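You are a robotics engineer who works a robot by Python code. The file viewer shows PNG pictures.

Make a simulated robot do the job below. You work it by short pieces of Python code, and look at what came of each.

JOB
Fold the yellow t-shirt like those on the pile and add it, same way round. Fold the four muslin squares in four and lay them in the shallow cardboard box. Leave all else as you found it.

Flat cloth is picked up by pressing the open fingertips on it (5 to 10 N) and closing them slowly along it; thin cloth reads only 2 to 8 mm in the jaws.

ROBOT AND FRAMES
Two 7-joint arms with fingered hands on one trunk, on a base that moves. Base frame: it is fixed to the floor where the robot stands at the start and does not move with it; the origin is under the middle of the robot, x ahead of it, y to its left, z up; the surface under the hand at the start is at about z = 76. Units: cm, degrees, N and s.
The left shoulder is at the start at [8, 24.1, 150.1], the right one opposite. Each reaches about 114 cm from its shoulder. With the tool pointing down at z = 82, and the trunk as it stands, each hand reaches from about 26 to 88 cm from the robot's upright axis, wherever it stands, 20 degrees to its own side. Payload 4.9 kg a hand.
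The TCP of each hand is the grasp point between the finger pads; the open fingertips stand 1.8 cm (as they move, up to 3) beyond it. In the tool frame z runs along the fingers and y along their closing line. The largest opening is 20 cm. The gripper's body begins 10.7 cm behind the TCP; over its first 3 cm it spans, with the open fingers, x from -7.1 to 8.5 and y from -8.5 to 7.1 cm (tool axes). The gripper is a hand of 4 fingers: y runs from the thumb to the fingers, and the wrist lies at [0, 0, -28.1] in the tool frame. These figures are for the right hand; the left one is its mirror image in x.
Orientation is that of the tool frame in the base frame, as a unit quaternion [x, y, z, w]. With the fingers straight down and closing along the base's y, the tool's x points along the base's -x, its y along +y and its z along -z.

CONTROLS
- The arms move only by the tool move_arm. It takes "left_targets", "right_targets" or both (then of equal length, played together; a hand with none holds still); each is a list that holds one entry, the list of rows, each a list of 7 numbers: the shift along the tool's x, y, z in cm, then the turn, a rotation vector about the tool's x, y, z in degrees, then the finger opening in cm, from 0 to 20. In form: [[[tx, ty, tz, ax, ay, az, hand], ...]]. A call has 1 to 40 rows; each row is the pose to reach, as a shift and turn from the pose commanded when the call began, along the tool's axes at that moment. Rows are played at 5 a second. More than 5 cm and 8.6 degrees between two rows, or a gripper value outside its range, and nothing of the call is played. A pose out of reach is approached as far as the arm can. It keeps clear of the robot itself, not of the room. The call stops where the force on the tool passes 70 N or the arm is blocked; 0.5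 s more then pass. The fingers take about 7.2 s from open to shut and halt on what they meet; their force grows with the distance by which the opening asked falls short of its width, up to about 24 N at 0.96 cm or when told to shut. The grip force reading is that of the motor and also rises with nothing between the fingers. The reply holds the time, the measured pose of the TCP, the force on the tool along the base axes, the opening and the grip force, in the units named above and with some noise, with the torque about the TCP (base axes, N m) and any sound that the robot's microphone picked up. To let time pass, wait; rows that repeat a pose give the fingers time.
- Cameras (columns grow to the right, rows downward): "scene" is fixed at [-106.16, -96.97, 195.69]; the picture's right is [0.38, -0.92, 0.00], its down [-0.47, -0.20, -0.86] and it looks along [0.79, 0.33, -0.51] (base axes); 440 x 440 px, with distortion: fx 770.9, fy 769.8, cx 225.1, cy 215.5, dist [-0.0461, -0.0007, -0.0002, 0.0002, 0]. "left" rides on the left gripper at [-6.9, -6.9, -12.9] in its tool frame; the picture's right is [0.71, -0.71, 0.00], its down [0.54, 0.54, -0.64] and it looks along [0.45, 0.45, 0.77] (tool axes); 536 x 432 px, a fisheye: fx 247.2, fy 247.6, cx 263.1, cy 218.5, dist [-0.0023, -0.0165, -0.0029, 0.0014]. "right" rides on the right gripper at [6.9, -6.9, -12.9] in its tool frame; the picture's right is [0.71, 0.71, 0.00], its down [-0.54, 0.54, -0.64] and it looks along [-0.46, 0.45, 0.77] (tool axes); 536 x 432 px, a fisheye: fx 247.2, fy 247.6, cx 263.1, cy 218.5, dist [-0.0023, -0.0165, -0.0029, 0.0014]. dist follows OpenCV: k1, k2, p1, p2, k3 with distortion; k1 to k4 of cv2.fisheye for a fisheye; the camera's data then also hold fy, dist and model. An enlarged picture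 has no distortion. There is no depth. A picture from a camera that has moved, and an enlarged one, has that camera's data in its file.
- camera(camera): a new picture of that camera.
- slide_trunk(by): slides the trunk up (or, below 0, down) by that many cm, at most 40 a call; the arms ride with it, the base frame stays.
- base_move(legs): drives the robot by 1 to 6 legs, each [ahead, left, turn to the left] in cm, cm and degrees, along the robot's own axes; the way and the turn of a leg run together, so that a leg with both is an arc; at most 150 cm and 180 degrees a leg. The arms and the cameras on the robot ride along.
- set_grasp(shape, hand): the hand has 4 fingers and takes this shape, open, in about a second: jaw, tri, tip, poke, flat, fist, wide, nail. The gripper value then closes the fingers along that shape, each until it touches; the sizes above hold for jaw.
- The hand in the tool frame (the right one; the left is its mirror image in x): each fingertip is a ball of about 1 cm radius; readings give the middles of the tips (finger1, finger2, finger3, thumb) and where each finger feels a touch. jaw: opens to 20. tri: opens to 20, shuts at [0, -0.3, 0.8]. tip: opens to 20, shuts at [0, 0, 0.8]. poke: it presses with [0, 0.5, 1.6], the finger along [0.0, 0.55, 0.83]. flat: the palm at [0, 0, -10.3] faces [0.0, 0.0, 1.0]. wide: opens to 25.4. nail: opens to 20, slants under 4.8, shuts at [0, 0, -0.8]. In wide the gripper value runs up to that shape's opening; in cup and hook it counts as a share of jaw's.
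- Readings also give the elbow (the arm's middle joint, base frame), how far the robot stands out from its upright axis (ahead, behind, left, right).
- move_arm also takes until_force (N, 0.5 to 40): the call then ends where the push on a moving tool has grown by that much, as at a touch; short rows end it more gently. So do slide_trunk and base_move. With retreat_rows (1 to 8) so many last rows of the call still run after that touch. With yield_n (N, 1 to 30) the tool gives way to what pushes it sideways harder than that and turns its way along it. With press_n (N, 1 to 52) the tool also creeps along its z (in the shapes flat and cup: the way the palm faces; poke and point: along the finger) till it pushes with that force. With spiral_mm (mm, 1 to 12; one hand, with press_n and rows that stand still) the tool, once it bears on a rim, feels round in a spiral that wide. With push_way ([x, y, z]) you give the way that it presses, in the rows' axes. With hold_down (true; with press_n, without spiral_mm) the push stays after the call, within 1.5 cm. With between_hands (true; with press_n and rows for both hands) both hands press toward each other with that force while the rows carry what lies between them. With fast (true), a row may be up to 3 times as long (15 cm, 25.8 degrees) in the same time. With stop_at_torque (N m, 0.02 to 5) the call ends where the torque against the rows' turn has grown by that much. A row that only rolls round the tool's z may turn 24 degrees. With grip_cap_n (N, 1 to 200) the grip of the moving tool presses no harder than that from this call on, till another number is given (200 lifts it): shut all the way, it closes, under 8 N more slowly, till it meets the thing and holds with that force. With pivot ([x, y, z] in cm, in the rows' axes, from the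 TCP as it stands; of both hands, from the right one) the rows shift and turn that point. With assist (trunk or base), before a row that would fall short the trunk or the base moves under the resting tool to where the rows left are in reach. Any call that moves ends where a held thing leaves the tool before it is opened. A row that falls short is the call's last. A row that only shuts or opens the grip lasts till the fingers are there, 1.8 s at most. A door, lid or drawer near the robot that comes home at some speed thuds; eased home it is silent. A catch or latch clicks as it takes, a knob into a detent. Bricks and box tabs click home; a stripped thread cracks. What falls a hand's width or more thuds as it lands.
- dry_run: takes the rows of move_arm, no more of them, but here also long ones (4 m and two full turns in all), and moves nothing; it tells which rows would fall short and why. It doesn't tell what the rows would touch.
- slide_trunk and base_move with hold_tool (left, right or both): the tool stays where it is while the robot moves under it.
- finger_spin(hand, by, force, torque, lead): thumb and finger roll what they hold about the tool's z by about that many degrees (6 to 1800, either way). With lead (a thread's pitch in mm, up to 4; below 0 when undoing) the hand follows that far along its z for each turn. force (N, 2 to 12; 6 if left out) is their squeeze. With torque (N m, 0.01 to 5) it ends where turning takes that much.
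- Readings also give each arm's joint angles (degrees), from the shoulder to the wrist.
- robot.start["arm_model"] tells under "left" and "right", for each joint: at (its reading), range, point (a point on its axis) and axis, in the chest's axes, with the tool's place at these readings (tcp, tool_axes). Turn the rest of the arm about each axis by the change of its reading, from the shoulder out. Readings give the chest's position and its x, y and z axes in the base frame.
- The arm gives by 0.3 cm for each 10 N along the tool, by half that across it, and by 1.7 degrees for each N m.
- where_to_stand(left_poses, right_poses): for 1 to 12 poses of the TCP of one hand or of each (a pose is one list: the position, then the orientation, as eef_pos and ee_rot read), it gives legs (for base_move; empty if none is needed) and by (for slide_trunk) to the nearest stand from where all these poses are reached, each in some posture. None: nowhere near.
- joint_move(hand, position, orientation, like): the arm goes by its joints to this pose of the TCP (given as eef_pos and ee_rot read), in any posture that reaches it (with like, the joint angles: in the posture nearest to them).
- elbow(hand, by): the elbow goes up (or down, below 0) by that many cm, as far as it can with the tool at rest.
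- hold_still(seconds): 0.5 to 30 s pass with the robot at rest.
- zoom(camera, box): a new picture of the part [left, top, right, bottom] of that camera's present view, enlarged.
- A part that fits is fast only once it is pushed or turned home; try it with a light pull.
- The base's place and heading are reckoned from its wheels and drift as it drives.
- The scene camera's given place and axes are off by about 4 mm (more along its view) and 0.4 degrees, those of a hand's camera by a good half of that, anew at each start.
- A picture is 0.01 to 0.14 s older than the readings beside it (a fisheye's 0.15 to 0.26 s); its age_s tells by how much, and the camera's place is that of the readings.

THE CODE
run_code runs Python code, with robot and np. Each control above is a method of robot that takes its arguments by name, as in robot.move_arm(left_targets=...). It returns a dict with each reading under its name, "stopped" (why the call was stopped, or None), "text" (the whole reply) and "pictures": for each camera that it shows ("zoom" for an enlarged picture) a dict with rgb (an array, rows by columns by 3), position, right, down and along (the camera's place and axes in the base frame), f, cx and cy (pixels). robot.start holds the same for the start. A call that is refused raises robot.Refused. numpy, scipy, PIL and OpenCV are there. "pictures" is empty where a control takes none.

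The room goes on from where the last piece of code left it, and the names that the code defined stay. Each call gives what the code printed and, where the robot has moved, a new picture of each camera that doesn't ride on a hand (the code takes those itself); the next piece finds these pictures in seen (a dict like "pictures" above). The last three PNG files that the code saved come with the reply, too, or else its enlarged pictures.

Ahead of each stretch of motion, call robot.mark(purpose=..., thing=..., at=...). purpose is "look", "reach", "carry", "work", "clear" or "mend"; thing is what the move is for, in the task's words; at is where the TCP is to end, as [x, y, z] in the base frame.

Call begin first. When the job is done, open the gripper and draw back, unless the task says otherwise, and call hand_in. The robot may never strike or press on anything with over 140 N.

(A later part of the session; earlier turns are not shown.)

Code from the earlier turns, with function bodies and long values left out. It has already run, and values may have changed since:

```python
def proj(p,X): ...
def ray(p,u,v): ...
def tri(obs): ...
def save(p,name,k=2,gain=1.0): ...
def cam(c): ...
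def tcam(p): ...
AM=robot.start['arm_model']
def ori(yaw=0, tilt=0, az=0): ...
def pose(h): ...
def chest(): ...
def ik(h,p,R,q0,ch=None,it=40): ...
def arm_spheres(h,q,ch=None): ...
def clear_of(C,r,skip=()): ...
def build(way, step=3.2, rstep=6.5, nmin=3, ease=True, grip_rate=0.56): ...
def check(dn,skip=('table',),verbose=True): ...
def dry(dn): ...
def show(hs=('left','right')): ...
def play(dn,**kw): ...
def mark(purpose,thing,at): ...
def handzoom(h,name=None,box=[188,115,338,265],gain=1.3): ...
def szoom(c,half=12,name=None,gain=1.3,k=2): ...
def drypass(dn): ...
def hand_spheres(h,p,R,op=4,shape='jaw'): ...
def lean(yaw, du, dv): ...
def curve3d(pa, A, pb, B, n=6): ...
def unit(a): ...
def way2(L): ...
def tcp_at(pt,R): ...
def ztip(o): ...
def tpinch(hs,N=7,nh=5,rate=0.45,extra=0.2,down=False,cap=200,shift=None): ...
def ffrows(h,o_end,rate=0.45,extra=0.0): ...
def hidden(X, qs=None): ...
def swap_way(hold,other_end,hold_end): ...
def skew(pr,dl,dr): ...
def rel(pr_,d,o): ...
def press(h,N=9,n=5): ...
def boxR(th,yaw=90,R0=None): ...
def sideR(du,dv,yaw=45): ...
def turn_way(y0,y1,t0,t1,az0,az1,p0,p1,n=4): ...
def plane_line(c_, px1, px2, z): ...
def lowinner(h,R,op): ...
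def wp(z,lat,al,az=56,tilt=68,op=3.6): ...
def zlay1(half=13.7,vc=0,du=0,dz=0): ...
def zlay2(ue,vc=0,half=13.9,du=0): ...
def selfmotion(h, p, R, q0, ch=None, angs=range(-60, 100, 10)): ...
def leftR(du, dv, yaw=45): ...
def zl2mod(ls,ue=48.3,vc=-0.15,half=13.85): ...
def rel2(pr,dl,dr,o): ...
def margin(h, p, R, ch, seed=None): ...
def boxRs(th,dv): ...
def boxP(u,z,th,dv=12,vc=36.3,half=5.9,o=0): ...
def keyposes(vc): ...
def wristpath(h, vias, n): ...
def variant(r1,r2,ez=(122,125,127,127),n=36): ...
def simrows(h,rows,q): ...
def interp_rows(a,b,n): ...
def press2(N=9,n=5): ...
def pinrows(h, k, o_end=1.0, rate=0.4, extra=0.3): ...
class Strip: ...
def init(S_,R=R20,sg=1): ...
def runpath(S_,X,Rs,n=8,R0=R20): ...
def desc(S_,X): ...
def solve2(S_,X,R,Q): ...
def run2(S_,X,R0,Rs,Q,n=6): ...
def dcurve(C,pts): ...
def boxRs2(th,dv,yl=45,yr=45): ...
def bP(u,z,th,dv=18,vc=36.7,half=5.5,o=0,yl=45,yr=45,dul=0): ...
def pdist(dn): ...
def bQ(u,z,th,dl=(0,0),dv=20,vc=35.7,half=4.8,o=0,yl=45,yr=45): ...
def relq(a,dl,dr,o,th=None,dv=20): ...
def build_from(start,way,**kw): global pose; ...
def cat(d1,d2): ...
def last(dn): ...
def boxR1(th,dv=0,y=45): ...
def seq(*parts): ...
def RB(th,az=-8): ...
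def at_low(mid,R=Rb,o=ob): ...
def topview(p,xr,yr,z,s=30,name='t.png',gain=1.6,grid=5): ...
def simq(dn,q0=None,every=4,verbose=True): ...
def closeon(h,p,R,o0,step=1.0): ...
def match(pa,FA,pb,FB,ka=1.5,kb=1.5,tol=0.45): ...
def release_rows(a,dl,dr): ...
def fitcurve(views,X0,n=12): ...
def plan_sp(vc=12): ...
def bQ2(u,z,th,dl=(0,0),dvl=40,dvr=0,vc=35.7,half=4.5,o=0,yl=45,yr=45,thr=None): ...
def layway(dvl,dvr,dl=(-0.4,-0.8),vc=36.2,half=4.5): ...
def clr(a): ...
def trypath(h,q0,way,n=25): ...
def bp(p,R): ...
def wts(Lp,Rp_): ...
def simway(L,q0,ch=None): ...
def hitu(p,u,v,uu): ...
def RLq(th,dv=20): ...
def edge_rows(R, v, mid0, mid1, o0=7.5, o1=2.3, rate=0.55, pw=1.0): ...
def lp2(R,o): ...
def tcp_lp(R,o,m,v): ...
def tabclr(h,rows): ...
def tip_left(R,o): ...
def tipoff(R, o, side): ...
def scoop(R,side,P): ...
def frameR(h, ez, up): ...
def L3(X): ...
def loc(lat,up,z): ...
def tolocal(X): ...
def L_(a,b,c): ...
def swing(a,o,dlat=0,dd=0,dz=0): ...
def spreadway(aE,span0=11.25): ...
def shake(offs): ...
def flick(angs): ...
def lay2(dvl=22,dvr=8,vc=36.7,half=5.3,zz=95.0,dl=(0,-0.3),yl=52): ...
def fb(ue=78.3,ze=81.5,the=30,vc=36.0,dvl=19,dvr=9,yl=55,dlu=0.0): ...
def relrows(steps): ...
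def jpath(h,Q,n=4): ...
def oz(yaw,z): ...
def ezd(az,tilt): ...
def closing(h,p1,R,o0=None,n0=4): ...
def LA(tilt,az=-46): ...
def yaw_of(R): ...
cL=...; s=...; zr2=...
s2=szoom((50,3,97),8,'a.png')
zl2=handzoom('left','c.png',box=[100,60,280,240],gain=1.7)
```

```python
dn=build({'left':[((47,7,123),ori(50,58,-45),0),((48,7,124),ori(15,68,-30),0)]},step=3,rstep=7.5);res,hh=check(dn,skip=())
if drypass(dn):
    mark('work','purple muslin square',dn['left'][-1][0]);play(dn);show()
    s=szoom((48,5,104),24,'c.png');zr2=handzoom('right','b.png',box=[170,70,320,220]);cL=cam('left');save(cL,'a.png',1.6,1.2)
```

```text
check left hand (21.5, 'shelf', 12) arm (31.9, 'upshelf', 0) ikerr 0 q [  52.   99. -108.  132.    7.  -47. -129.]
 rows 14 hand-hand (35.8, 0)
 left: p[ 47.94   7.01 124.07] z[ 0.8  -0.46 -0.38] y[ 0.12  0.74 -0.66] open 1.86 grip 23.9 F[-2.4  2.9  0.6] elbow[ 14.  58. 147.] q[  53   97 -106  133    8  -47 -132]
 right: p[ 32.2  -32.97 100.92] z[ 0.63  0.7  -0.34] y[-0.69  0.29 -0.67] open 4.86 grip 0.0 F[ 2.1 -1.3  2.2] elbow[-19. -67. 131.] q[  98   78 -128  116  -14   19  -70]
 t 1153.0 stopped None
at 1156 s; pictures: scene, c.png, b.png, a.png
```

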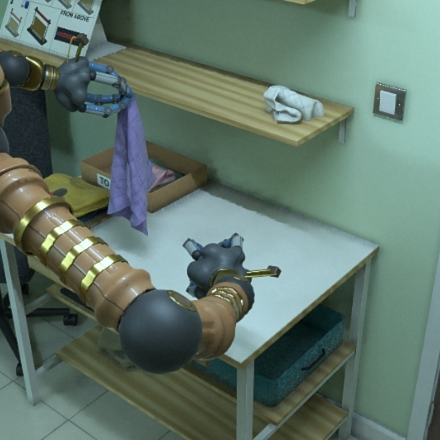

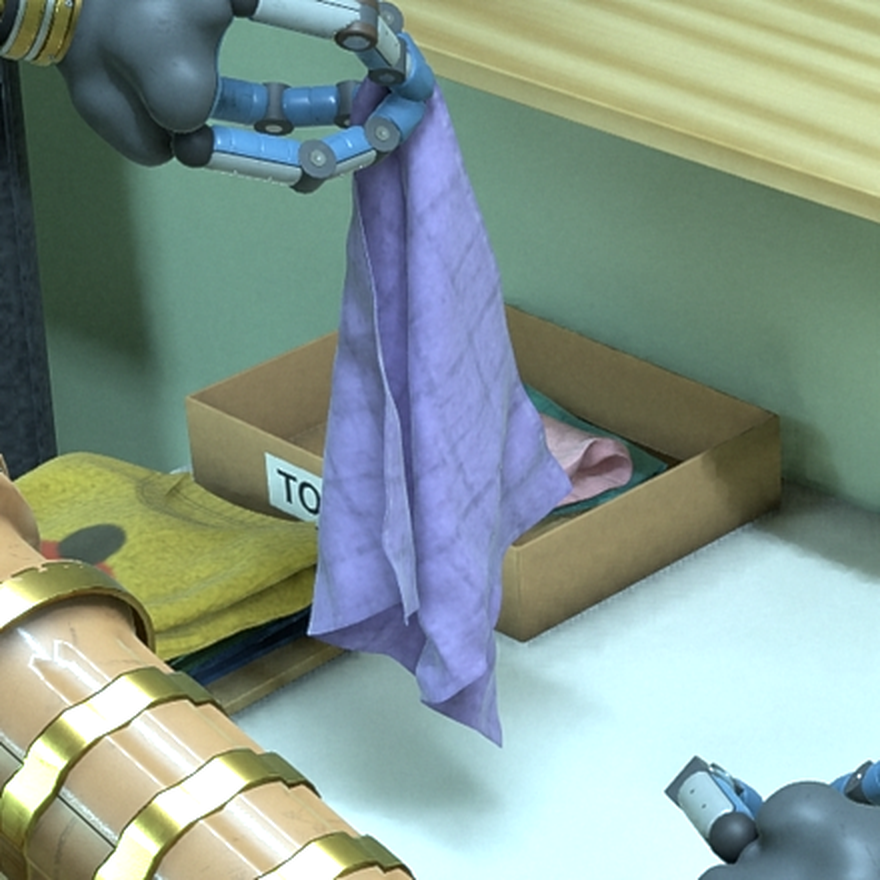

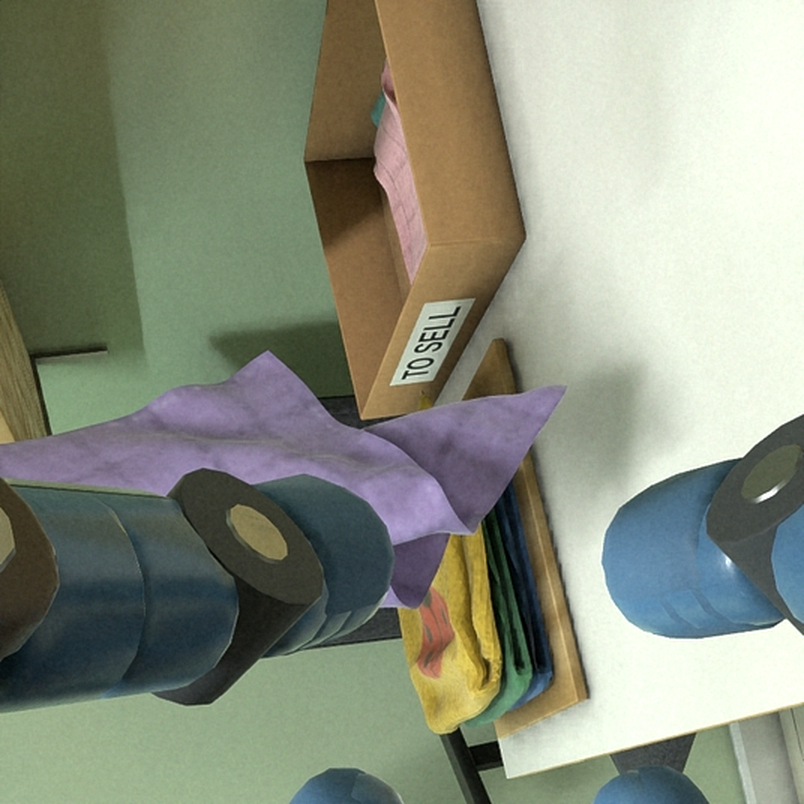

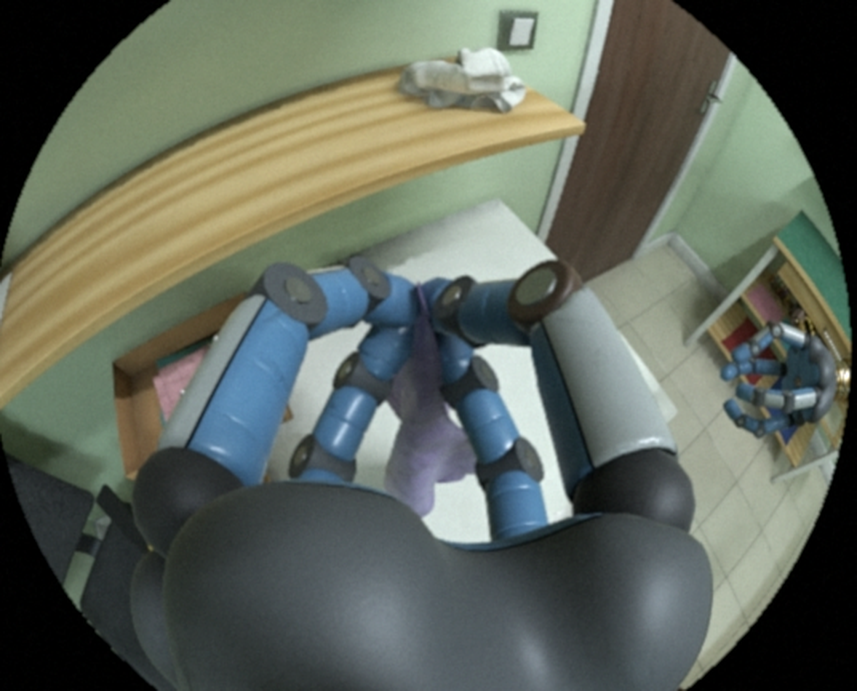

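```python
s2=szoom((43,1,96),8,'a.png');zl2=handzoom('left','b.png',box=[225,240,325,340],gain=1.4)
print(tri([(s,408/2,623/2),(tcam(cL),472/1.6,471/1.6)]))
```

```text
(array([44.  ,  3.19, 95.36]), [1.01, 1.01])
at 1156 s; pictures: a.png, b.png
```

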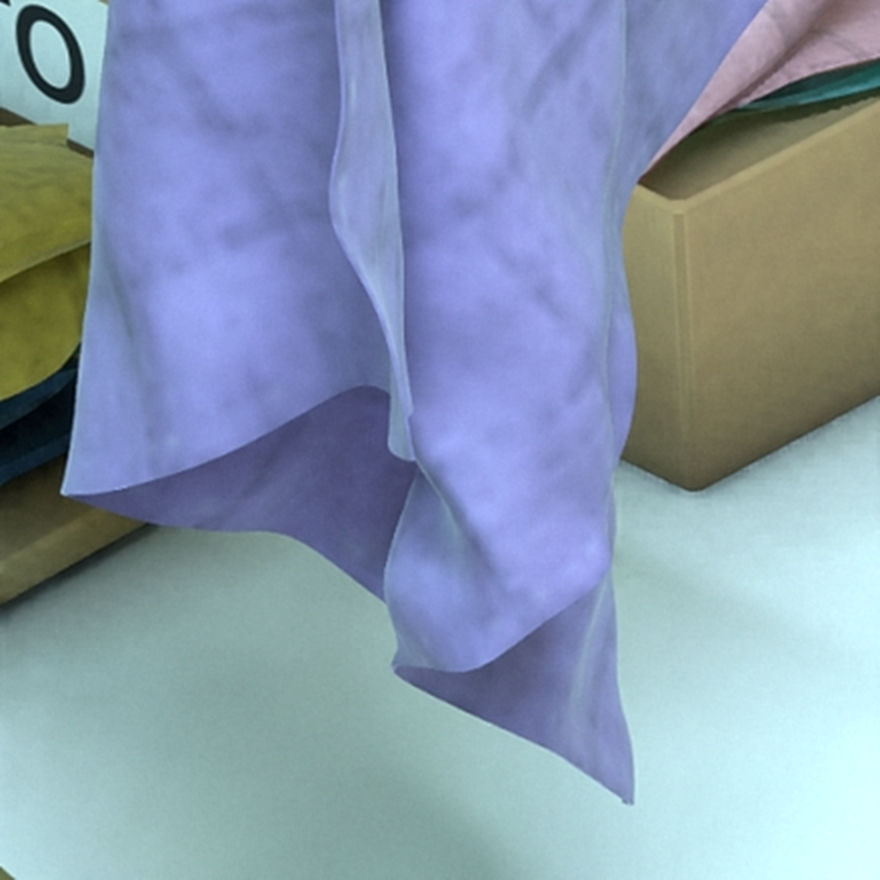

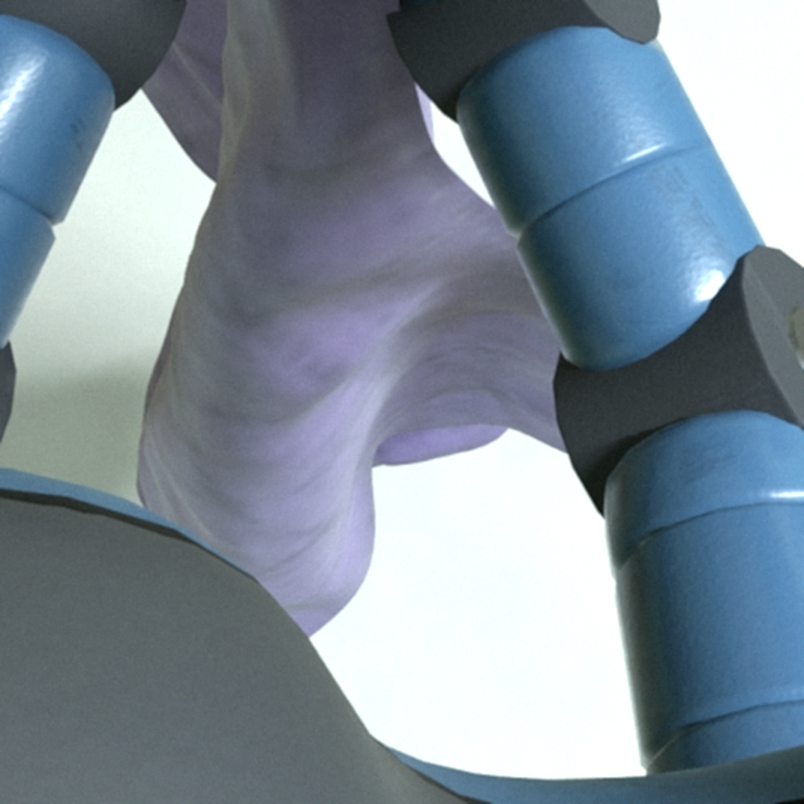

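```python
pr,Rr=pose('right')
o,d=ray(s2,412/2,460/2)
for z in (95,96,97,98): X=o+d*(z-o[2])/d[2];print(X.round(1),np.linalg.norm(X-pose('left')[0]).round(1),(proj(zl2,[X])[0]*1.5).round(0))
ez=ezd(47,95);RBq=frameR('right',ez,(0,0,1));X=np.array([42.3,1.7,98.0])
pre=X-9*ez
for midz in [(47,80),(30,75),(60,85)]:
    mid=ori(yaw_of(Rr)[0]-45+(midz[0]-47),midz[1],midz[0])
    dn=build({'right':[((33,-19,99),mid,4.8),(pre,RBq,4.8)]},step=3.2,rstep=7.5);res,hh=check(dn,skip=());simq(dn,every=2);print(dry(dn)[:150].split('\n')[0])
```

```text
[43.4  2.4 95. ] 29.8 [577. 453.]
[42.2  1.1 96. ] 29.2 [657. 464.]
[41.1 -0.1 97. ] 28.8 [741. 476.]
[39.9 -1.4 98. ] 28.5 [829. 488.]
 check right hand (9.4, 'table', 14) arm (20.2, 'table', 14) ikerr 0 q [  90.   42. -133.  106.   21.   19.  -35.]
 rows 15 hand-hand (22.6, 14)
 sim right margin 9 err 0.0 [[97, 75, -129, 116, -9, 18, -65], [96, 71, -130, 116, -4, 15, -60], [96, 65, -131, 117, 1, 12, -55], [95, 60, -132, 116, 6, 12, -50], [94, 54, -133, 113, 11, 14, -45], [92, 49, -133, 110, 16, 16, -40], [90, 43, -133, 107, 20, 18, -36], [90, 42, -133, 106, 21, 19, -35]]
every row is in reach
 check right hand (9.4, 'table', 15) arm (20.2, 'table', 15) ikerr 1.4 q [  92.   40. -132.  106.   10.   18.  -26.]
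 rows 16 hand-hand (22.6, 15)
 sim right margin 1 err 1.4 [[99, 74, -129, 118, -10, 14, -66], [102, 68, -131, 121, -6, 5, -62], [105, 60, -133, 125, -2, -4, -59], [106, 53, -136, 127, -9, -12, -46], [104, 50, -136, 123, -3, -4, -40], [100, 47, -135, 117, 2, 4, -35], [96, 43, -133, 110, 7, 13, -29], [92, 40, -132, 106, 10, 18, -26]]
every row is in reach
 check right hand (9.4, 'table', 13) arm (20.2, 'table', 14) ikerr 0 q [  89.   42. -133.  106.   22.   19.  -37.]
 rows 15 hand-hand (22.6, 14)
 sim right margin 10 err 0.0 [[95, 76, -128, 113, -9, 22, -65], [92, 73, -129, 111, -4, 25, -59], [89, 69, -130, 108, 1, 28, -53], [87, 63, -131, 107, 6, 29, -48], [87, 57, -132, 107, 12, 26, -44], [88, 50, -132, 107, 17, 23, -40], [89, 44, -132, 106, 21, 20, -37], [89, 42, -133, 106, 22, 19, -37]]
every row is in reach
at 1156 s; pictures: scene
```

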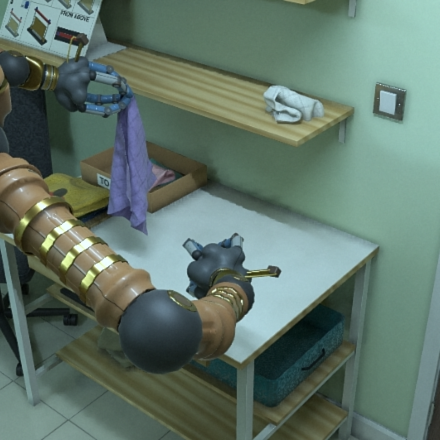

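```python
X=np.array([43.6,2.6,97.2]);pre=X-9*ez-[0,0,0.8]
dn=build({'right':[((33.5,-19,98.5),ori(48,82,47),4.8),(pre,RBq,4.8)]},step=3.2,rstep=7.5);res,hh=check(dn,skip=())
if drypass(dn):
    mark('reach','purple muslin square',X);play(dn);show(['right'])
    zr2=handzoom('right','a.png',box=[150,80,380,310],gain=1.3);s2=szoom((43,1,96),9,'b.png');zl2=handzoom('left','c.png',box=[225,220,365,360],gain=1.3)
```

```text
check right hand (7.4, 'table', 14) arm (18.1, 'table', 14) ikerr 0 q [  87.   40. -131.  102.   20.   20.  -35.]
 rows 15 hand-hand (23.4, 14)
 right: p[37.43 -3.94 95.58] z[0.68 0.73 0.09] y[-0.56  0.44  0.7 ] open 4.86 grip 0.0 F[ 1.5 -3.6  1.3] elbow[-12. -50. 107.] q[  87   40 -131  103   20   20  -36]
 t 1160.1 stopped None
at 1160 s; pictures: scene, a.png, b.png, c.png
```

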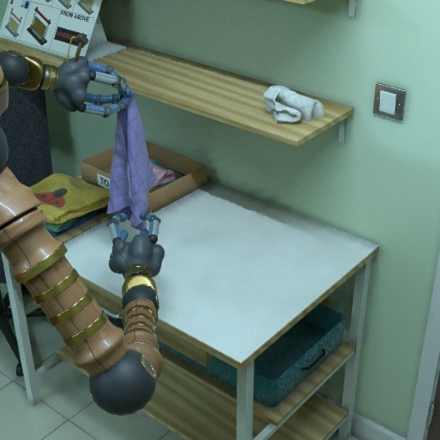

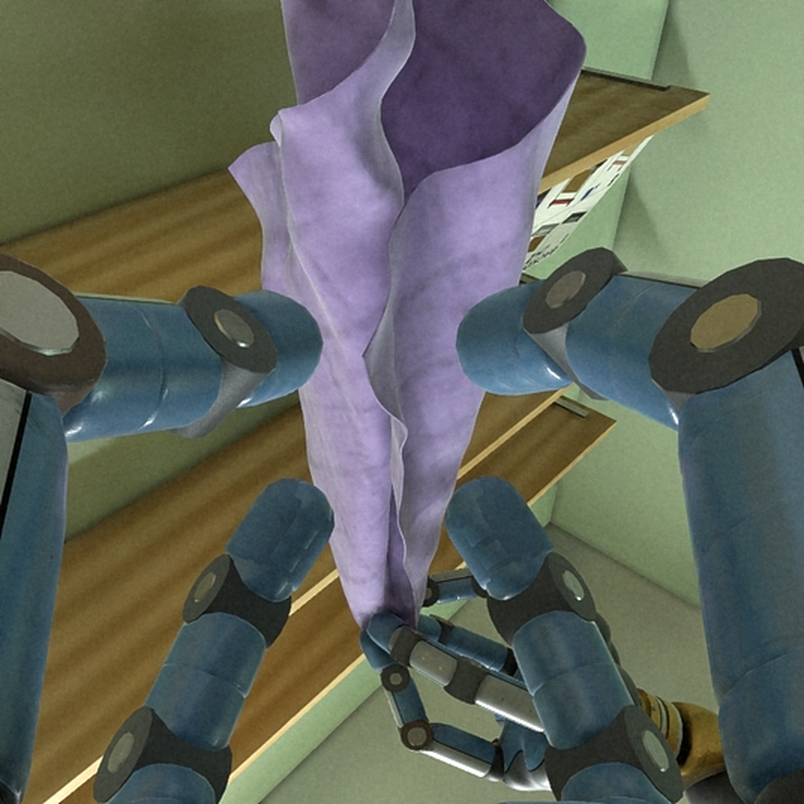

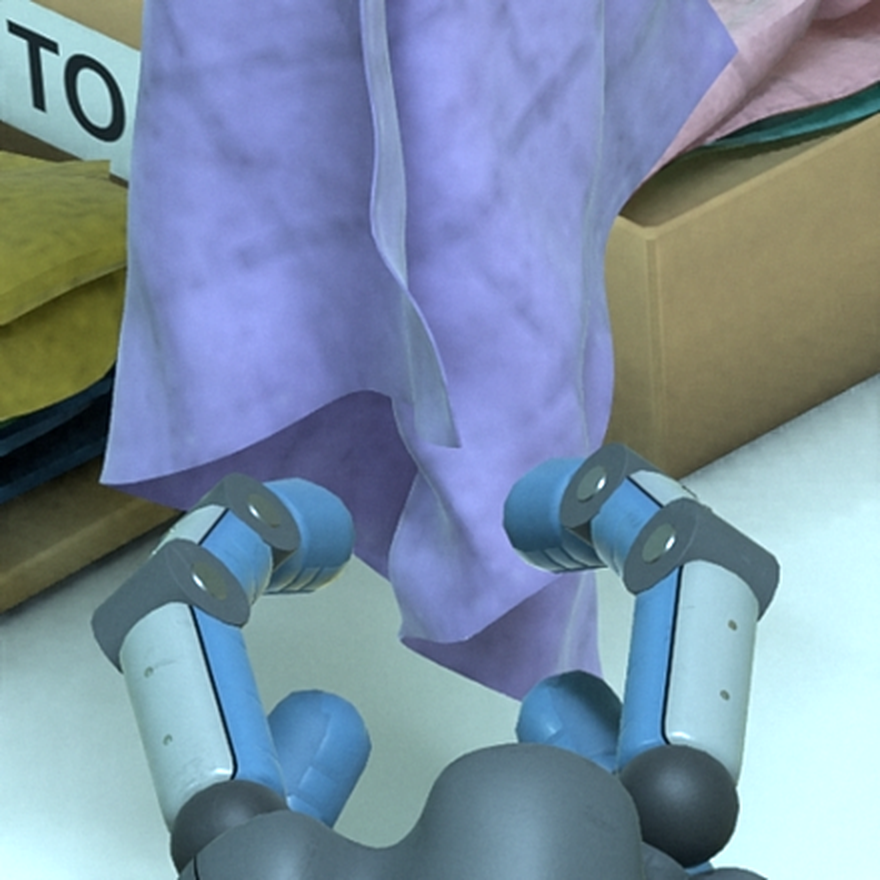

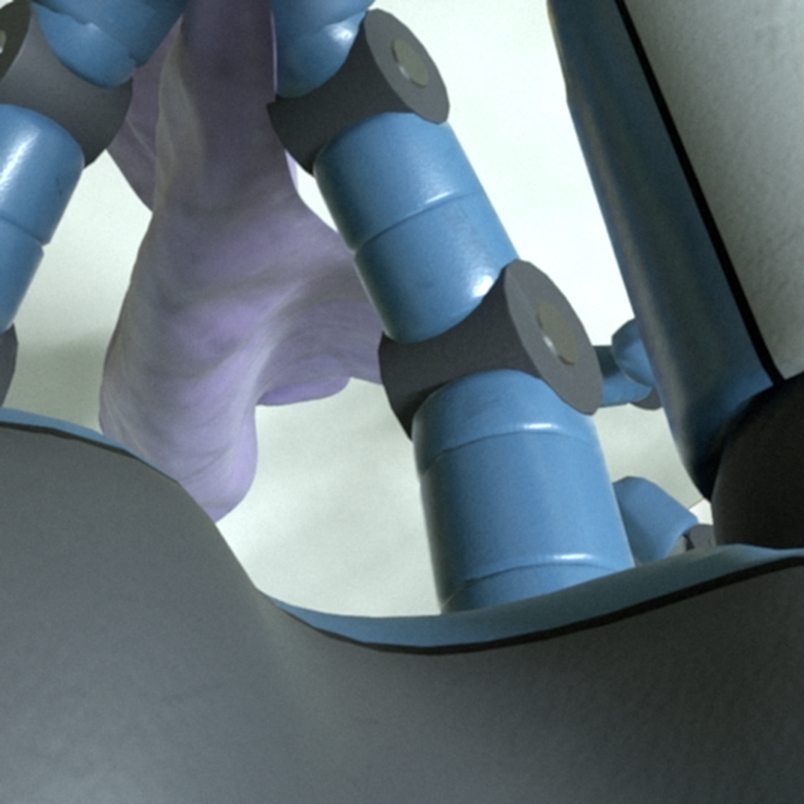

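```python
pr,Rr=pose('right');ezr=Rr.apply([0,0,1]);exr=Rr.apply([1,1,0])/2**.5;edr=Rr.apply([1,-1,0])/2**.5
T,e=tri([(s2,460/2,447/2),(zr2,363/1.5,355/1.5)]);print(T,e,tolocal(T))
print('low hem');curve3d(zr2,np.array([(363,355),(378,325),(388,300),(390,245),(402,210),(425,178)])/1.5,s2,np.array([(460,447),(420,442),(400,425),(390,398),(370,391),(330,405)])/2,6)
print('up hem');curve3d(s2,np.array([(460,447),(445,370),(420,315),(385,260),(370,210)])/2,zr2,np.array([(363,355),(372,390),(395,418),(407,432),(400,470),(398,510)])/1.5,6)
```

```text
[42.27 -0.13 96.7 ] [0.03, 0.03] [-0.95 -0.59  6.16]
low hem
[242. 237.] 3 (array([42.26, -0.1 , 96.7 ]), [0.01, 0.01])
[253. 214.] 28 (array([42.64,  1.06, 96.18]), [0.01, 0.01])
[259. 189.] 42 (array([43.29,  2.14, 95.58]), [0.01, 0.01])
[260. 164.] 45 (array([44.11,  3.09, 94.9 ]), [0.01, 0.01])
[268. 139.] 89 (array([45.27,  4.95, 94.62]), [0.01, 0.01])
[283. 119.] 127 (array([45.51,  6.36, 94.03]), [0.01, 0.01])
up hem
[230. 224.] 0 (array([42.27, -0.13, 96.7 ]), [0.03, 0.03])
[225. 198.] 11 (array([42.61,  0.36, 97.54]), [0.01, 0.01])
[218. 174.] 34 (array([42.53,  0.61, 98.62]), [0.01, 0.01])
[206. 151.] 51 (array([42.48,  1.13, 99.51]), [0.01, 0.01])
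[192. 130.] 116 (array([ 41.19,   0.46, 101.32]), [0.01, 0.01])
[185. 105.] 88 (array([ 42.28,   1.94, 101.44]), [0.01, 0.01])
at 1160 s; pictures: none, as the robot has not moved
```

```python
ez=ezd(55,92);RBq=frameR('right',ez,(0,0,1));X=np.array([43.15,2.05,97.6])
dn=build({'right':[(X-4.5*ez,RBq,3.8),(X-0.5*ez,RBq,3.6)]},step=1.6,rstep=5);res,hh=check(dn,skip=())
if drypass(dn):
    mark('reach','purple muslin square',X);play(dn);show(['right'])
    zr2=handzoom('right','a.png',gain=1.3);s2=szoom((43,1,96),8,'b.png')
```

```text
check right hand (7.6, 'table', 0) arm (17.3, 'table', 7) ikerr 0 q [  67.   45. -119.   97.   22.   18.  -28.]
 rows 8 hand-hand (18.8, 7)
 right: p[42.88  1.68 97.62] z[0.57 0.82 0.04] y[-0.59  0.38  0.71] open 3.6 grip 0.1 F[ 4.7 -2.1  1.7] elbow[ -1. -50. 110.] q[  67   45 -119   98   22   17  -28]
 t 1162.2 stopped None
at 1162 s; pictures: scene, a.png, b.png
```

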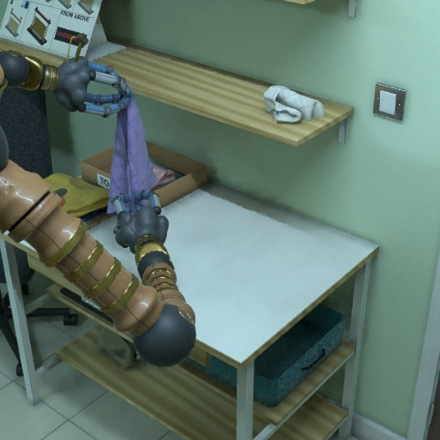

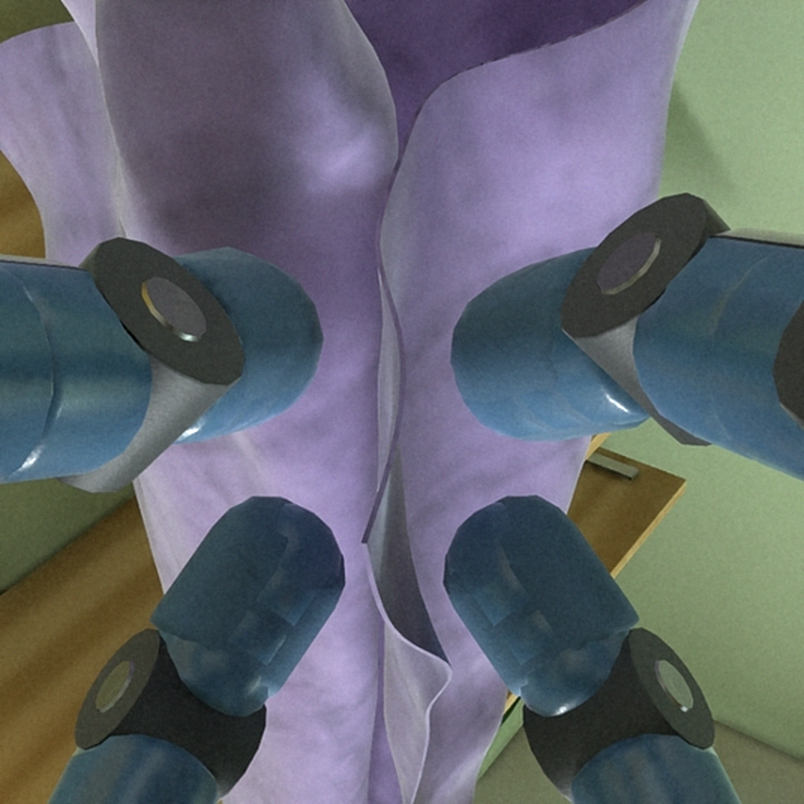

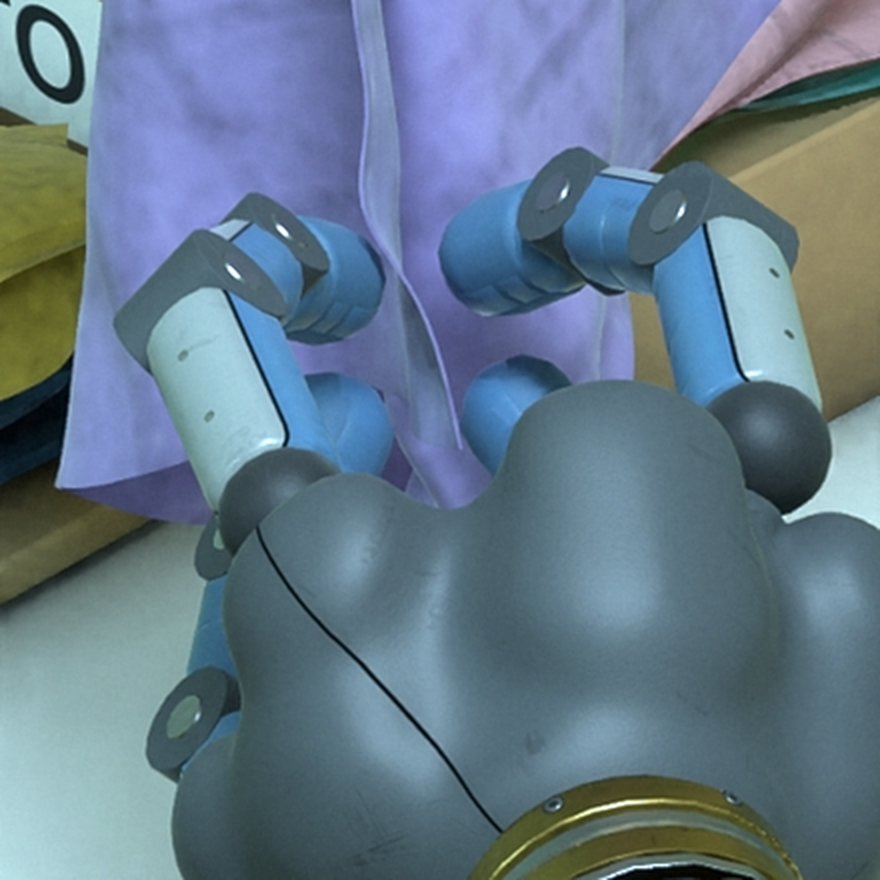

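```python
dn=closing('right',X-0.4*ez+[0,0,0.1],RBq);mark('reach','purple muslin square',X);play(dn);show()
zr2=handzoom('right','a.png',gain=1.3)
def side(v,z,th,un=31.8,span=27.0,al=12,ar=6,yl=225,yr=135,dv=0,dz=0):
    return ((np.array([un,v,z]),lean(yl,al,th),0),(np.array([un+span,v+dv,z+dz]),lean(yr,-ar,th),0))
pl,Rl=pose('left');pr,Rr=pose('right')
LS=[(((46.5,10,121),ori(70,48,-42),0),((42.5,-5,102),ori(25,68,60),0)),
    (((43,10,117),ori(135,28,-55),0),((44,-13,111),ori(48,38,68),0)),
    (((36,2,114),ori(185,18,-25),0),((52,-17,113),ori(72,20,85),0)),
    side(-12,112,8,un=32.3,span=26,ar=0,yr=92)]
dn=build(way2(LS),step=3,rstep=7.5);res,hh=check(dn,skip=());simq(dn);print(dry(dn)[:200].split('\n')[0])
print([round(float(np.linalg.norm(a[0]-b[0])),1) for a,b in zip(dn['left'],dn['right'])])
```

```text
left: p[ 47.97   7.13 124.07] z[ 0.8  -0.46 -0.37] y[ 0.13  0.75 -0.65] open 1.86 grip 24.4 F[-2.   2.7  0.1] elbow[ 14.  58. 147.] q[  53   97 -106  133    8  -47 -132]
 right: p[42.93  1.77 97.7 ] z[0.57 0.82 0.04] y[-0.6   0.39  0.7 ] open 2.01 grip 24.3 F[ 3.6 -2.   3. ] elbow[ -1. -50. 110.] q[  67   45 -119   98   21   17  -28]
 t 1164.9 stopped None
 check left hand (21.4, 'shelf', 2) arm (31.0, 'upshelf', 18) ikerr 0 q [  5.  91. -95. 104.  79. -95.  54.]
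 check right hand (4.2, 'shelf', 32) arm (9.2, 'upshelf', 32) ikerr 2.4 q [  13.  117. -146.   72.  -28.   53.   20.]
 rows 33 hand-hand (10.1, 32)
 sim left margin 15 err 0.0 [[54, 97, -102, 131, 28, -45, -123], [56, 98, -99, 127, 50, -40, -116], [54, 96, -97, 124, 65, -46, -101], [51, 94, -94, 121, 75, -55, -81], [50, 92, -93, 119, 82, -60, -59], [41, 93, -95, 124, 74, -70, -16], [26, 93, -95, 121, 73, -83, 23], [7, 91, -95, 106, 78, -94, 52], [5, 91, -95, 104, 79, -95, 54]]
 sim right margin 1 err 2.4 [[66, 55, -120, 104, 23, 9, -25], [63, 69, -121, 110, 25, 1, -21], [57, 88, -124, 114, 30, 0, -16], [47, 111, -132, 115, 34, 7, -10], [36, 123, -142, 111, 21, 16, 6], [34, 123, -139, 98, -13, 33, 28], [24, 121, -143, 84, -21, 45, 24], [14, 117, -146, 73, -27, 52, 20], [13, 117, -146, 72, -28, 53, 20]]
left hand would fall short: row 29, 30, 31, 32, 33 (row 29: joint 2, 7 at its end (1 is at the shoulder); short by 0.6 cm and 92.0 degrees; another posture of the arm reaches the last pose; with assis
[27.2, 26.9, 26.6, 26.3, 25.9, 25.6, 25.3, 25.0, 24.7, 24.4, 24.0, 23.6, 23.2, 22.9, 22.8, 22.8, 23.0, 23.2, 23.6, 24.0, 24.2, 24.3, 24.4, 24.5, 24.7, 24.8, 24.8, 24.5, 24.3, 24.2, 24.7, 25.5, 26.0]
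at 1165 s; pictures: scene, a.png
```

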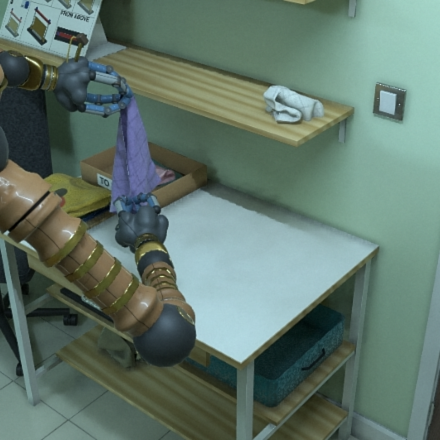

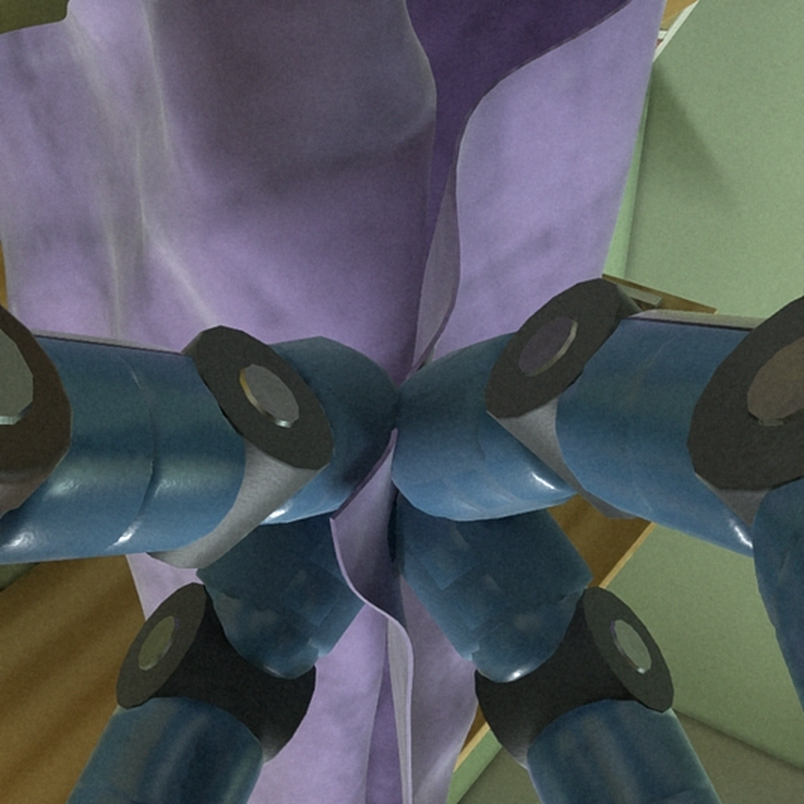

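```python
LS=[(((46.5,11,121),ori(70,50,-42),0),((42.5,-3,101),ori(40,78,80),0)),
    (((43,12,116),ori(135,34,-50),0),((46,-12,107),ori(62,48,92),0))]
LS2=[(((36,5,112.5),ori(185,24,-20),0),((53,-14,110.5),ori(78,28,90),0)),
    side(-9,110.5,14,un=32.3,span=26,ar=0,yr=92)]
d1=build(way2(LS),step=3,rstep=7.5);d2=build_from(last(d1),way2(LS2),step=3,rstep=7.5);dn=cat(d1,d2)
res,hh=check(dn,skip=());simq(dn);print(dry(d1)[:200].split('\n')[0])
print([round(float(np.linalg.norm(a[0]-b[0])),1) for a,b in zip(dn['left'],dn['right'])])
```

```text
check left hand (21.4, 'shelf', 2) arm (33.7, 'upshelf', 19) ikerr 0 q [   6.   80.  -89.  104.   70. -109.   51.]
 check right hand (4.0, 'shelf', 34) arm (10.3, 'upshelf', 34) ikerr 0 q [  13.  115. -146.   71.  -22.   50.   15.]
 rows 35 hand-hand (10.6, 34)
 sim left margin 6 err 0.0 [[55, 97, -102, 131, 27, -44, -123], [57, 97, -100, 127, 48, -38, -115], [57, 94, -97, 125, 61, -43, -101], [56, 90, -94, 124, 69, -52, -81], [56, 88, -93, 122, 75, -56, -66], [51, 86, -94, 129, 63, -68, -28], [38, 83, -93, 129, 60, -85, 8], [17, 81, -91, 116, 66, -103, 39], [6, 80, -89, 104, 70, -109, 51]]
 sim right margin 1 err 0.0 [[59, 59, -121, 97, 22, 22, -20], [52, 74, -125, 95, 21, 30, -11], [47, 87, -130, 95, 18, 34, -5], [42, 100, -134, 94, 15, 36, 0], [37, 109, -139, 92, 11, 40, 4], [32, 115, -142, 88, 5, 42, 5], [25, 118, -146, 83, -3, 43, 8], [18, 116, -146, 76, -16, 47, 13], [13, 115, -146, 71, -22, 50, 15]]
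every row is in reach
[27.2, 26.9, 26.6, 26.3, 26.0, 25.7, 25.4, 25.1, 24.9, 24.6, 24.4, 24.2, 24.1, 24.0, 24.1, 24.3, 24.6, 25.1, 25.6, 25.8, 25.9, 26.0, 26.0, 25.9, 25.8, 25.6, 25.6, 25.6, 25.4, 25.1, 24.8, 24.7, 25.0, 25.6, 26.0]
at 1165 s; pictures: scene
```

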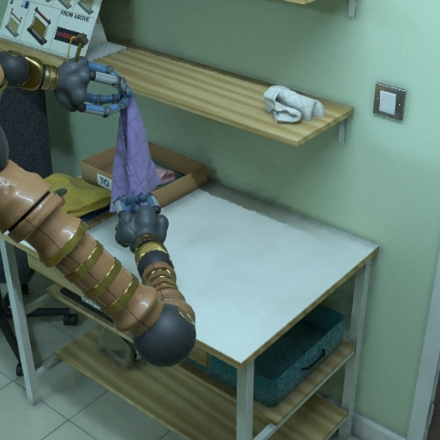

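```python
def side(v,z,thl,thr,un=31.8,span=27.0,al=5,ar=6,yl=225,yr=135,dv=0,dz=0):
    return ((np.array([un,v,z]),lean(yl,al,thl),0),(np.array([un+span,v+dv,z+dz]),lean(yr,-ar,thr),0))
def sidefold(vh,un=31.8,span=27.0,al=5,yl=218,yr=130):
    A=[side(vh+0.2,106.5,0,10,un,span,al,0,yl,95),side(vh+3.2,103,0,12,un,span,al,0,yl,100),side(vh+10.7,97.5,2,18,un,span,al,0,yl,115),side(vh+19.2,90.5,6,26,un,span,al,3,yl,yr)]
    B=[side(vh+15,88.8,8,28,un,span,al,5,yl,yr),side(vh+9.5,84.6,10,30,un,span,al,7,yl,yr),side(vh+1.8,79.8,12,32,un,span,al,8,yl,yr)]
    return A,B
for vh in (-10,-4,2):
    A,B=sidefold(vh)
    LS2=[(((36,7,112.5),ori(180,20,-30),0),((53,vh-5,110.5),ori(78,26,90),0)),side(vh-1,110.5,0,10,32.3,26,5,0,218,92)]
    d2=build_from(last(d1),way2(LS2+A+B),step=3,rstep=7.5);dn=cat(d1,d2);print(vh);res,hh=check(dn,skip=('table',));simq(dn,every=8)
```

```text
-10
 check left hand (5.4, 'drawer', 50) arm (27.3, 'table', 50) ikerr 0 q [   4.   64. -108.   83.   59.  -83.   36.]
 check right hand (0.2, 'shelf', 36) arm (4.0, 'shelf', 44) ikerr 1.3 q [   8.   67. -120.   17.  -31.   66.  -48.]
 rows 51 hand-hand (6.6, 50)
 sim left margin 15 err 0.0 [[57, 97, -100, 127, 48, -38, -115], [56, 90, -94, 124, 69, -52, -81], [51, 87, -94, 127, 68, -68, -29], [14, 83, -90, 109, 76, -92, 35], [28, 75, -104, 112, 65, -86, 36], [13, 67, -110, 93, 59, -84, 37], [4, 64, -108, 83, 59, -83, 36]]
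 sim right margin 1 err 1.3 [[52, 74, -125, 95, 21, 30, -11], [42, 100, -134, 94, 15, 36, 0], [30, 116, -144, 87, 4, 43, 6], [15, 116, -146, 73, -23, 50, 17], [7, 96, -138, 58, -32, 45, -5], [3, 70, -125, 17, -27, 66, -43], [8, 67, -120, 17, -31, 66, -48]]
-4
 check left hand (5.4, 'drawer', 50) arm (27.3, 'table', 50) ikerr 0 q [  13.   64. -110.   90.   57.  -84.   36.]
 check right hand (0.1, 'shelf', 36) arm (4.0, 'shelf', 44) ikerr 1.5 q [  -1.   64. -117.    6.  -31.   69.  -48.]
 rows 51 hand-hand (5.3, 50)
 sim left margin 15 err 0.0 [[57, 97, -100, 127, 48, -38, -115], [56, 90, -94, 124, 69, -52, -81], [51, 87, -94, 127, 68, -68, -30], [21, 83, -90, 113, 77, -92, 36], [37, 76, -107, 117, 64, -85, 32], [21, 67, -112, 99, 57, -84, 35], [13, 64, -110, 90, 57, -84, 36]]
 sim right margin 1 err 1.5 [[52, 74, -125, 95, 21, 30, -11], [42, 100, -134, 94, 15, 36, 0], [28, 116, -143, 88, 5, 40, 8], [9, 115, -146, 70, -24, 50, 22], [1, 93, -137, 51, -32, 47, -4], [-6, 67, -122, 6, -27, 69, -43], [-1, 64, -117, 6, -31, 69, -48]]
2
 check left hand (5.4, 'drawer', 50) arm (27.3, 'table', 50) ikerr 0 q [  21.   64. -113.   96.   54.  -84.   34.]
 check right hand (0.1, 'shelf', 36) arm (4.5, 'shelf', 44) ikerr 2.0 q [  -5.   64. -110.    7.  -37.   67.  -44.]
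 rows 51 hand-hand (7.0, 50)
 sim left margin 15 err 0.0 [[57, 97, -100, 127, 48, -38, -115], [56, 90, -94, 124, 69, -52, -81], [50, 87, -94, 127, 67, -68, -29], [28, 83, -91, 118, 77, -92, 33], [45, 77, -108, 119, 64, -84, 27], [30, 67, -114, 103, 54, -84, 32], [21, 64, -113, 96, 54, -84, 34]]
 sim right margin 1 err 2.0 [[52, 74, -125, 95, 21, 30, -11], [42, 100, -134, 94, 15, 36, 0], [24, 116, -143, 88, 6, 38, 10], [4, 114, -146, 67, -25, 51, 26], [-6, 90, -137, 44, -31, 50, -2], [-9, 67, -116, 7, -32, 66, -39], [-5, 64, -110, 7, -37, 67, -44]]
at 1165 s; pictures: none, as the robot has not moved
```

```python
def sidefold(vh,un=31.8,span=27.0,al=5,yl=218,yr=125):
    A=[side(vh+0.2,106.5,0,10,un,span,al,-3,yl,88),side(vh+3.2,103,0,12,un,span,al,-3,yl,88),side(vh+10.7,97.5,2,18,un,span,al,-2,yl,95),side(vh+19.2,90.5,6,26,un,span,al,0,yl,yr-8)]
    B=[side(vh+15,88.8,8,28,un,span,al,2,yl,yr),side(vh+9.5,84.6,10,30,un,span,al,4,yl,yr),side(vh+1.8,79.8,12,32,un,span,al,5,yl,yr)]
    return A,B
def simch(dn,q0,ch,every=6):
    out={};mins={}
    for h in dn:
        q=np.array(q0[h],float);rg=np.array(AM[h]['range']);log=[];em=0;ca=(99,);chd=(99,)
        for i,(p_,R_,o_) in enumerate(dn[h]):
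            q,e=ik(h,p_,R_,q,ch);em=max(em,e);ca=min(ca,clear_of(*arm_spheres(h,q,ch)));chd=min(chd,clear_of(*hand_spheres(h,p_,R_,o_),skip=('table',)))
            if i%every==every-1 or i==len(dn[h])-1: log.append(np.round(q).astype(int).tolist())
        out[h]=q;print(' ',h,'err',round(em,1),ca,chd,log)
    return out
ch=chest();vh=-10;A,B=sidefold(vh)
LS2=[(((36,7,112.5),ori(180,20,-30),0),((53,vh-5,110.5),ori(75,26,85),0)),side(vh-1,110.5,0,10,32.3,26,5,-3,218,86)]
d2=build_from(last(d1),way2(LS2),step=3,rstep=7.5)
d3=build_from(last(d2),way2(A+B),step=3,rstep=7.5)
for dzt in (0,-8,-17):
    print(dzt);c2=(ch[0]+[0,0,dzt],ch[1]);q=simq(cat(d1,d2),verbose=False);simch(d3,q,c2,3)
```

```text
0
  left err 0.0 (27.3, 'table') (5.4, 'drawer') [[16, 78, -94, 108, 72, -90, 41], [24, 76, -101, 111, 68, -87, 38], [32, 75, -108, 113, 63, -84, 34], [29, 72, -111, 109, 60, -84, 35], [17, 68, -110, 97, 59, -84, 37], [6, 64, -108, 85, 59, -83, 37], [4, 64, -108, 83, 59, -83, 37]]
  right err 0.2 (5.4, 'shelf') (2.2, 'shelf') [[11, 110, -146, 71, -30, 43, 25], [9, 102, -143, 66, -31, 41, 21], [5, 92, -136, 56, -32, 42, 6], [6, 83, -129, 46, -34, 47, -18], [9, 75, -125, 36, -32, 54, -31], [7, 67, -121, 16, -29, 64, -43], [5, 66, -121, 11, -29, 67, -46]]
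-8
  left err 0.0 (27.3, 'table') (5.4, 'drawer') [[15, 83, -88, 110, 79, -95, 41], [24, 80, -94, 114, 75, -93, 39], [32, 78, -100, 117, 70, -90, 35], [30, 76, -104, 114, 66, -90, 36], [18, 73, -105, 104, 64, -90, 38], [8, 70, -105, 93, 63, -89, 39], [6, 69, -105, 91, 63, -89, 39]]
  right err 0.0 (5.4, 'shelf') (2.2, 'shelf') [[12, 117, -144, 73, -27, 48, 25], [10, 110, -142, 69, -28, 45, 21], [6, 100, -137, 62, -30, 43, 8], [9, 92, -130, 56, -32, 47, -13], [14, 85, -127, 50, -31, 52, -25], [17, 80, -126, 43, -31, 56, -33], [18, 79, -126, 42, -30, 57, -34]]
-17
  left err 0.0 (24.6, 'pile') (5.4, 'drawer') [[15, 89, -81, 109, 87, -100, 41], [23, 85, -85, 115, 83, -98, 39], [32, 83, -91, 120, 78, -97, 35], [30, 81, -96, 118, 74, -97, 36], [19, 78, -99, 109, 71, -96, 40], [9, 75, -100, 99, 69, -95, 40], [7, 75, -100, 98, 69, -95, 40]]
  right err 0.7 (5.4, 'shelf') (2.2, 'shelf') [[18, 120, -131, 73, -36, 58, 31], [15, 113, -130, 71, -37, 53, 28], [11, 105, -126, 66, -39, 50, 16], [13, 97, -121, 62, -41, 52, -5], [19, 91, -119, 59, -40, 55, -16], [23, 86, -119, 55, -39, 57, -24], [24, 86, -119, 54, -39, 58, -25]]
at 1165 s; pictures: none, as the robot has not moved
```

```python
res,hh=check(d1,skip=())
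if drypass(d1):
    mark('work','purple muslin square',d1['right'][-1][0]);play(d1);show()
    s=szoom((46,0,100),24,'c.png');cR=cam('right');save(cR,'b.png',1.6,1.2);cL=cam('left');save(cL,'a.png',1.6,1.2)
    d2=build(way2(LS2),step=3,rstep=7.5);check(d2,skip=());print(dry(d2)[:200].split('\n')[0])
```

```text
check left hand (21.4, 'shelf', 2) arm (33.7, 'upshelf', 19) ikerr 0 q [ 56.  88. -93. 122.  75. -56. -66.]
 check right hand (9.8, 'table', 0) arm (17.8, 'table', 0) ikerr 0 q [  37.  109. -139.   92.   11.   40.    4.]
 rows 20 hand-hand (19.2, 0)
 left: p[ 42.98  11.87 115.9 ] z[ 0.36 -0.43 -0.83] y[-0.72 -0.69  0.05] open 1.86 grip 24.2 F[-1.5  0.4  0.1] elbow[ 12.  60. 141.] q[ 56  88 -94 123  75 -56 -66]
 right: p[ 46.   -11.99 107.05] z[-0.03  0.74 -0.67] y[-0.88  0.3   0.37] open 2.01 grip 24.1 F[2.1 0.8 1.8] elbow[ 19. -50. 153.] q[  41  106 -132   93    0   39   12]
 t 1170.5 stopped None
 check left hand (23.6, 'shelf', 0) arm (34.4, 'upshelf', 0) ikerr 0 q [ 12.  83. -90. 106.  78. -93.  41.]
 check right hand (4.2, 'shelf', 14) arm (11.3, 'upshelf', 14) ikerr 0 q [  14.  117. -146.   75.  -28.   46.   26.]
 rows 15 hand-hand (10.6, 14)
every row is in reach
at 1174 s; pictures: scene, c.png, b.png, a.png
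```

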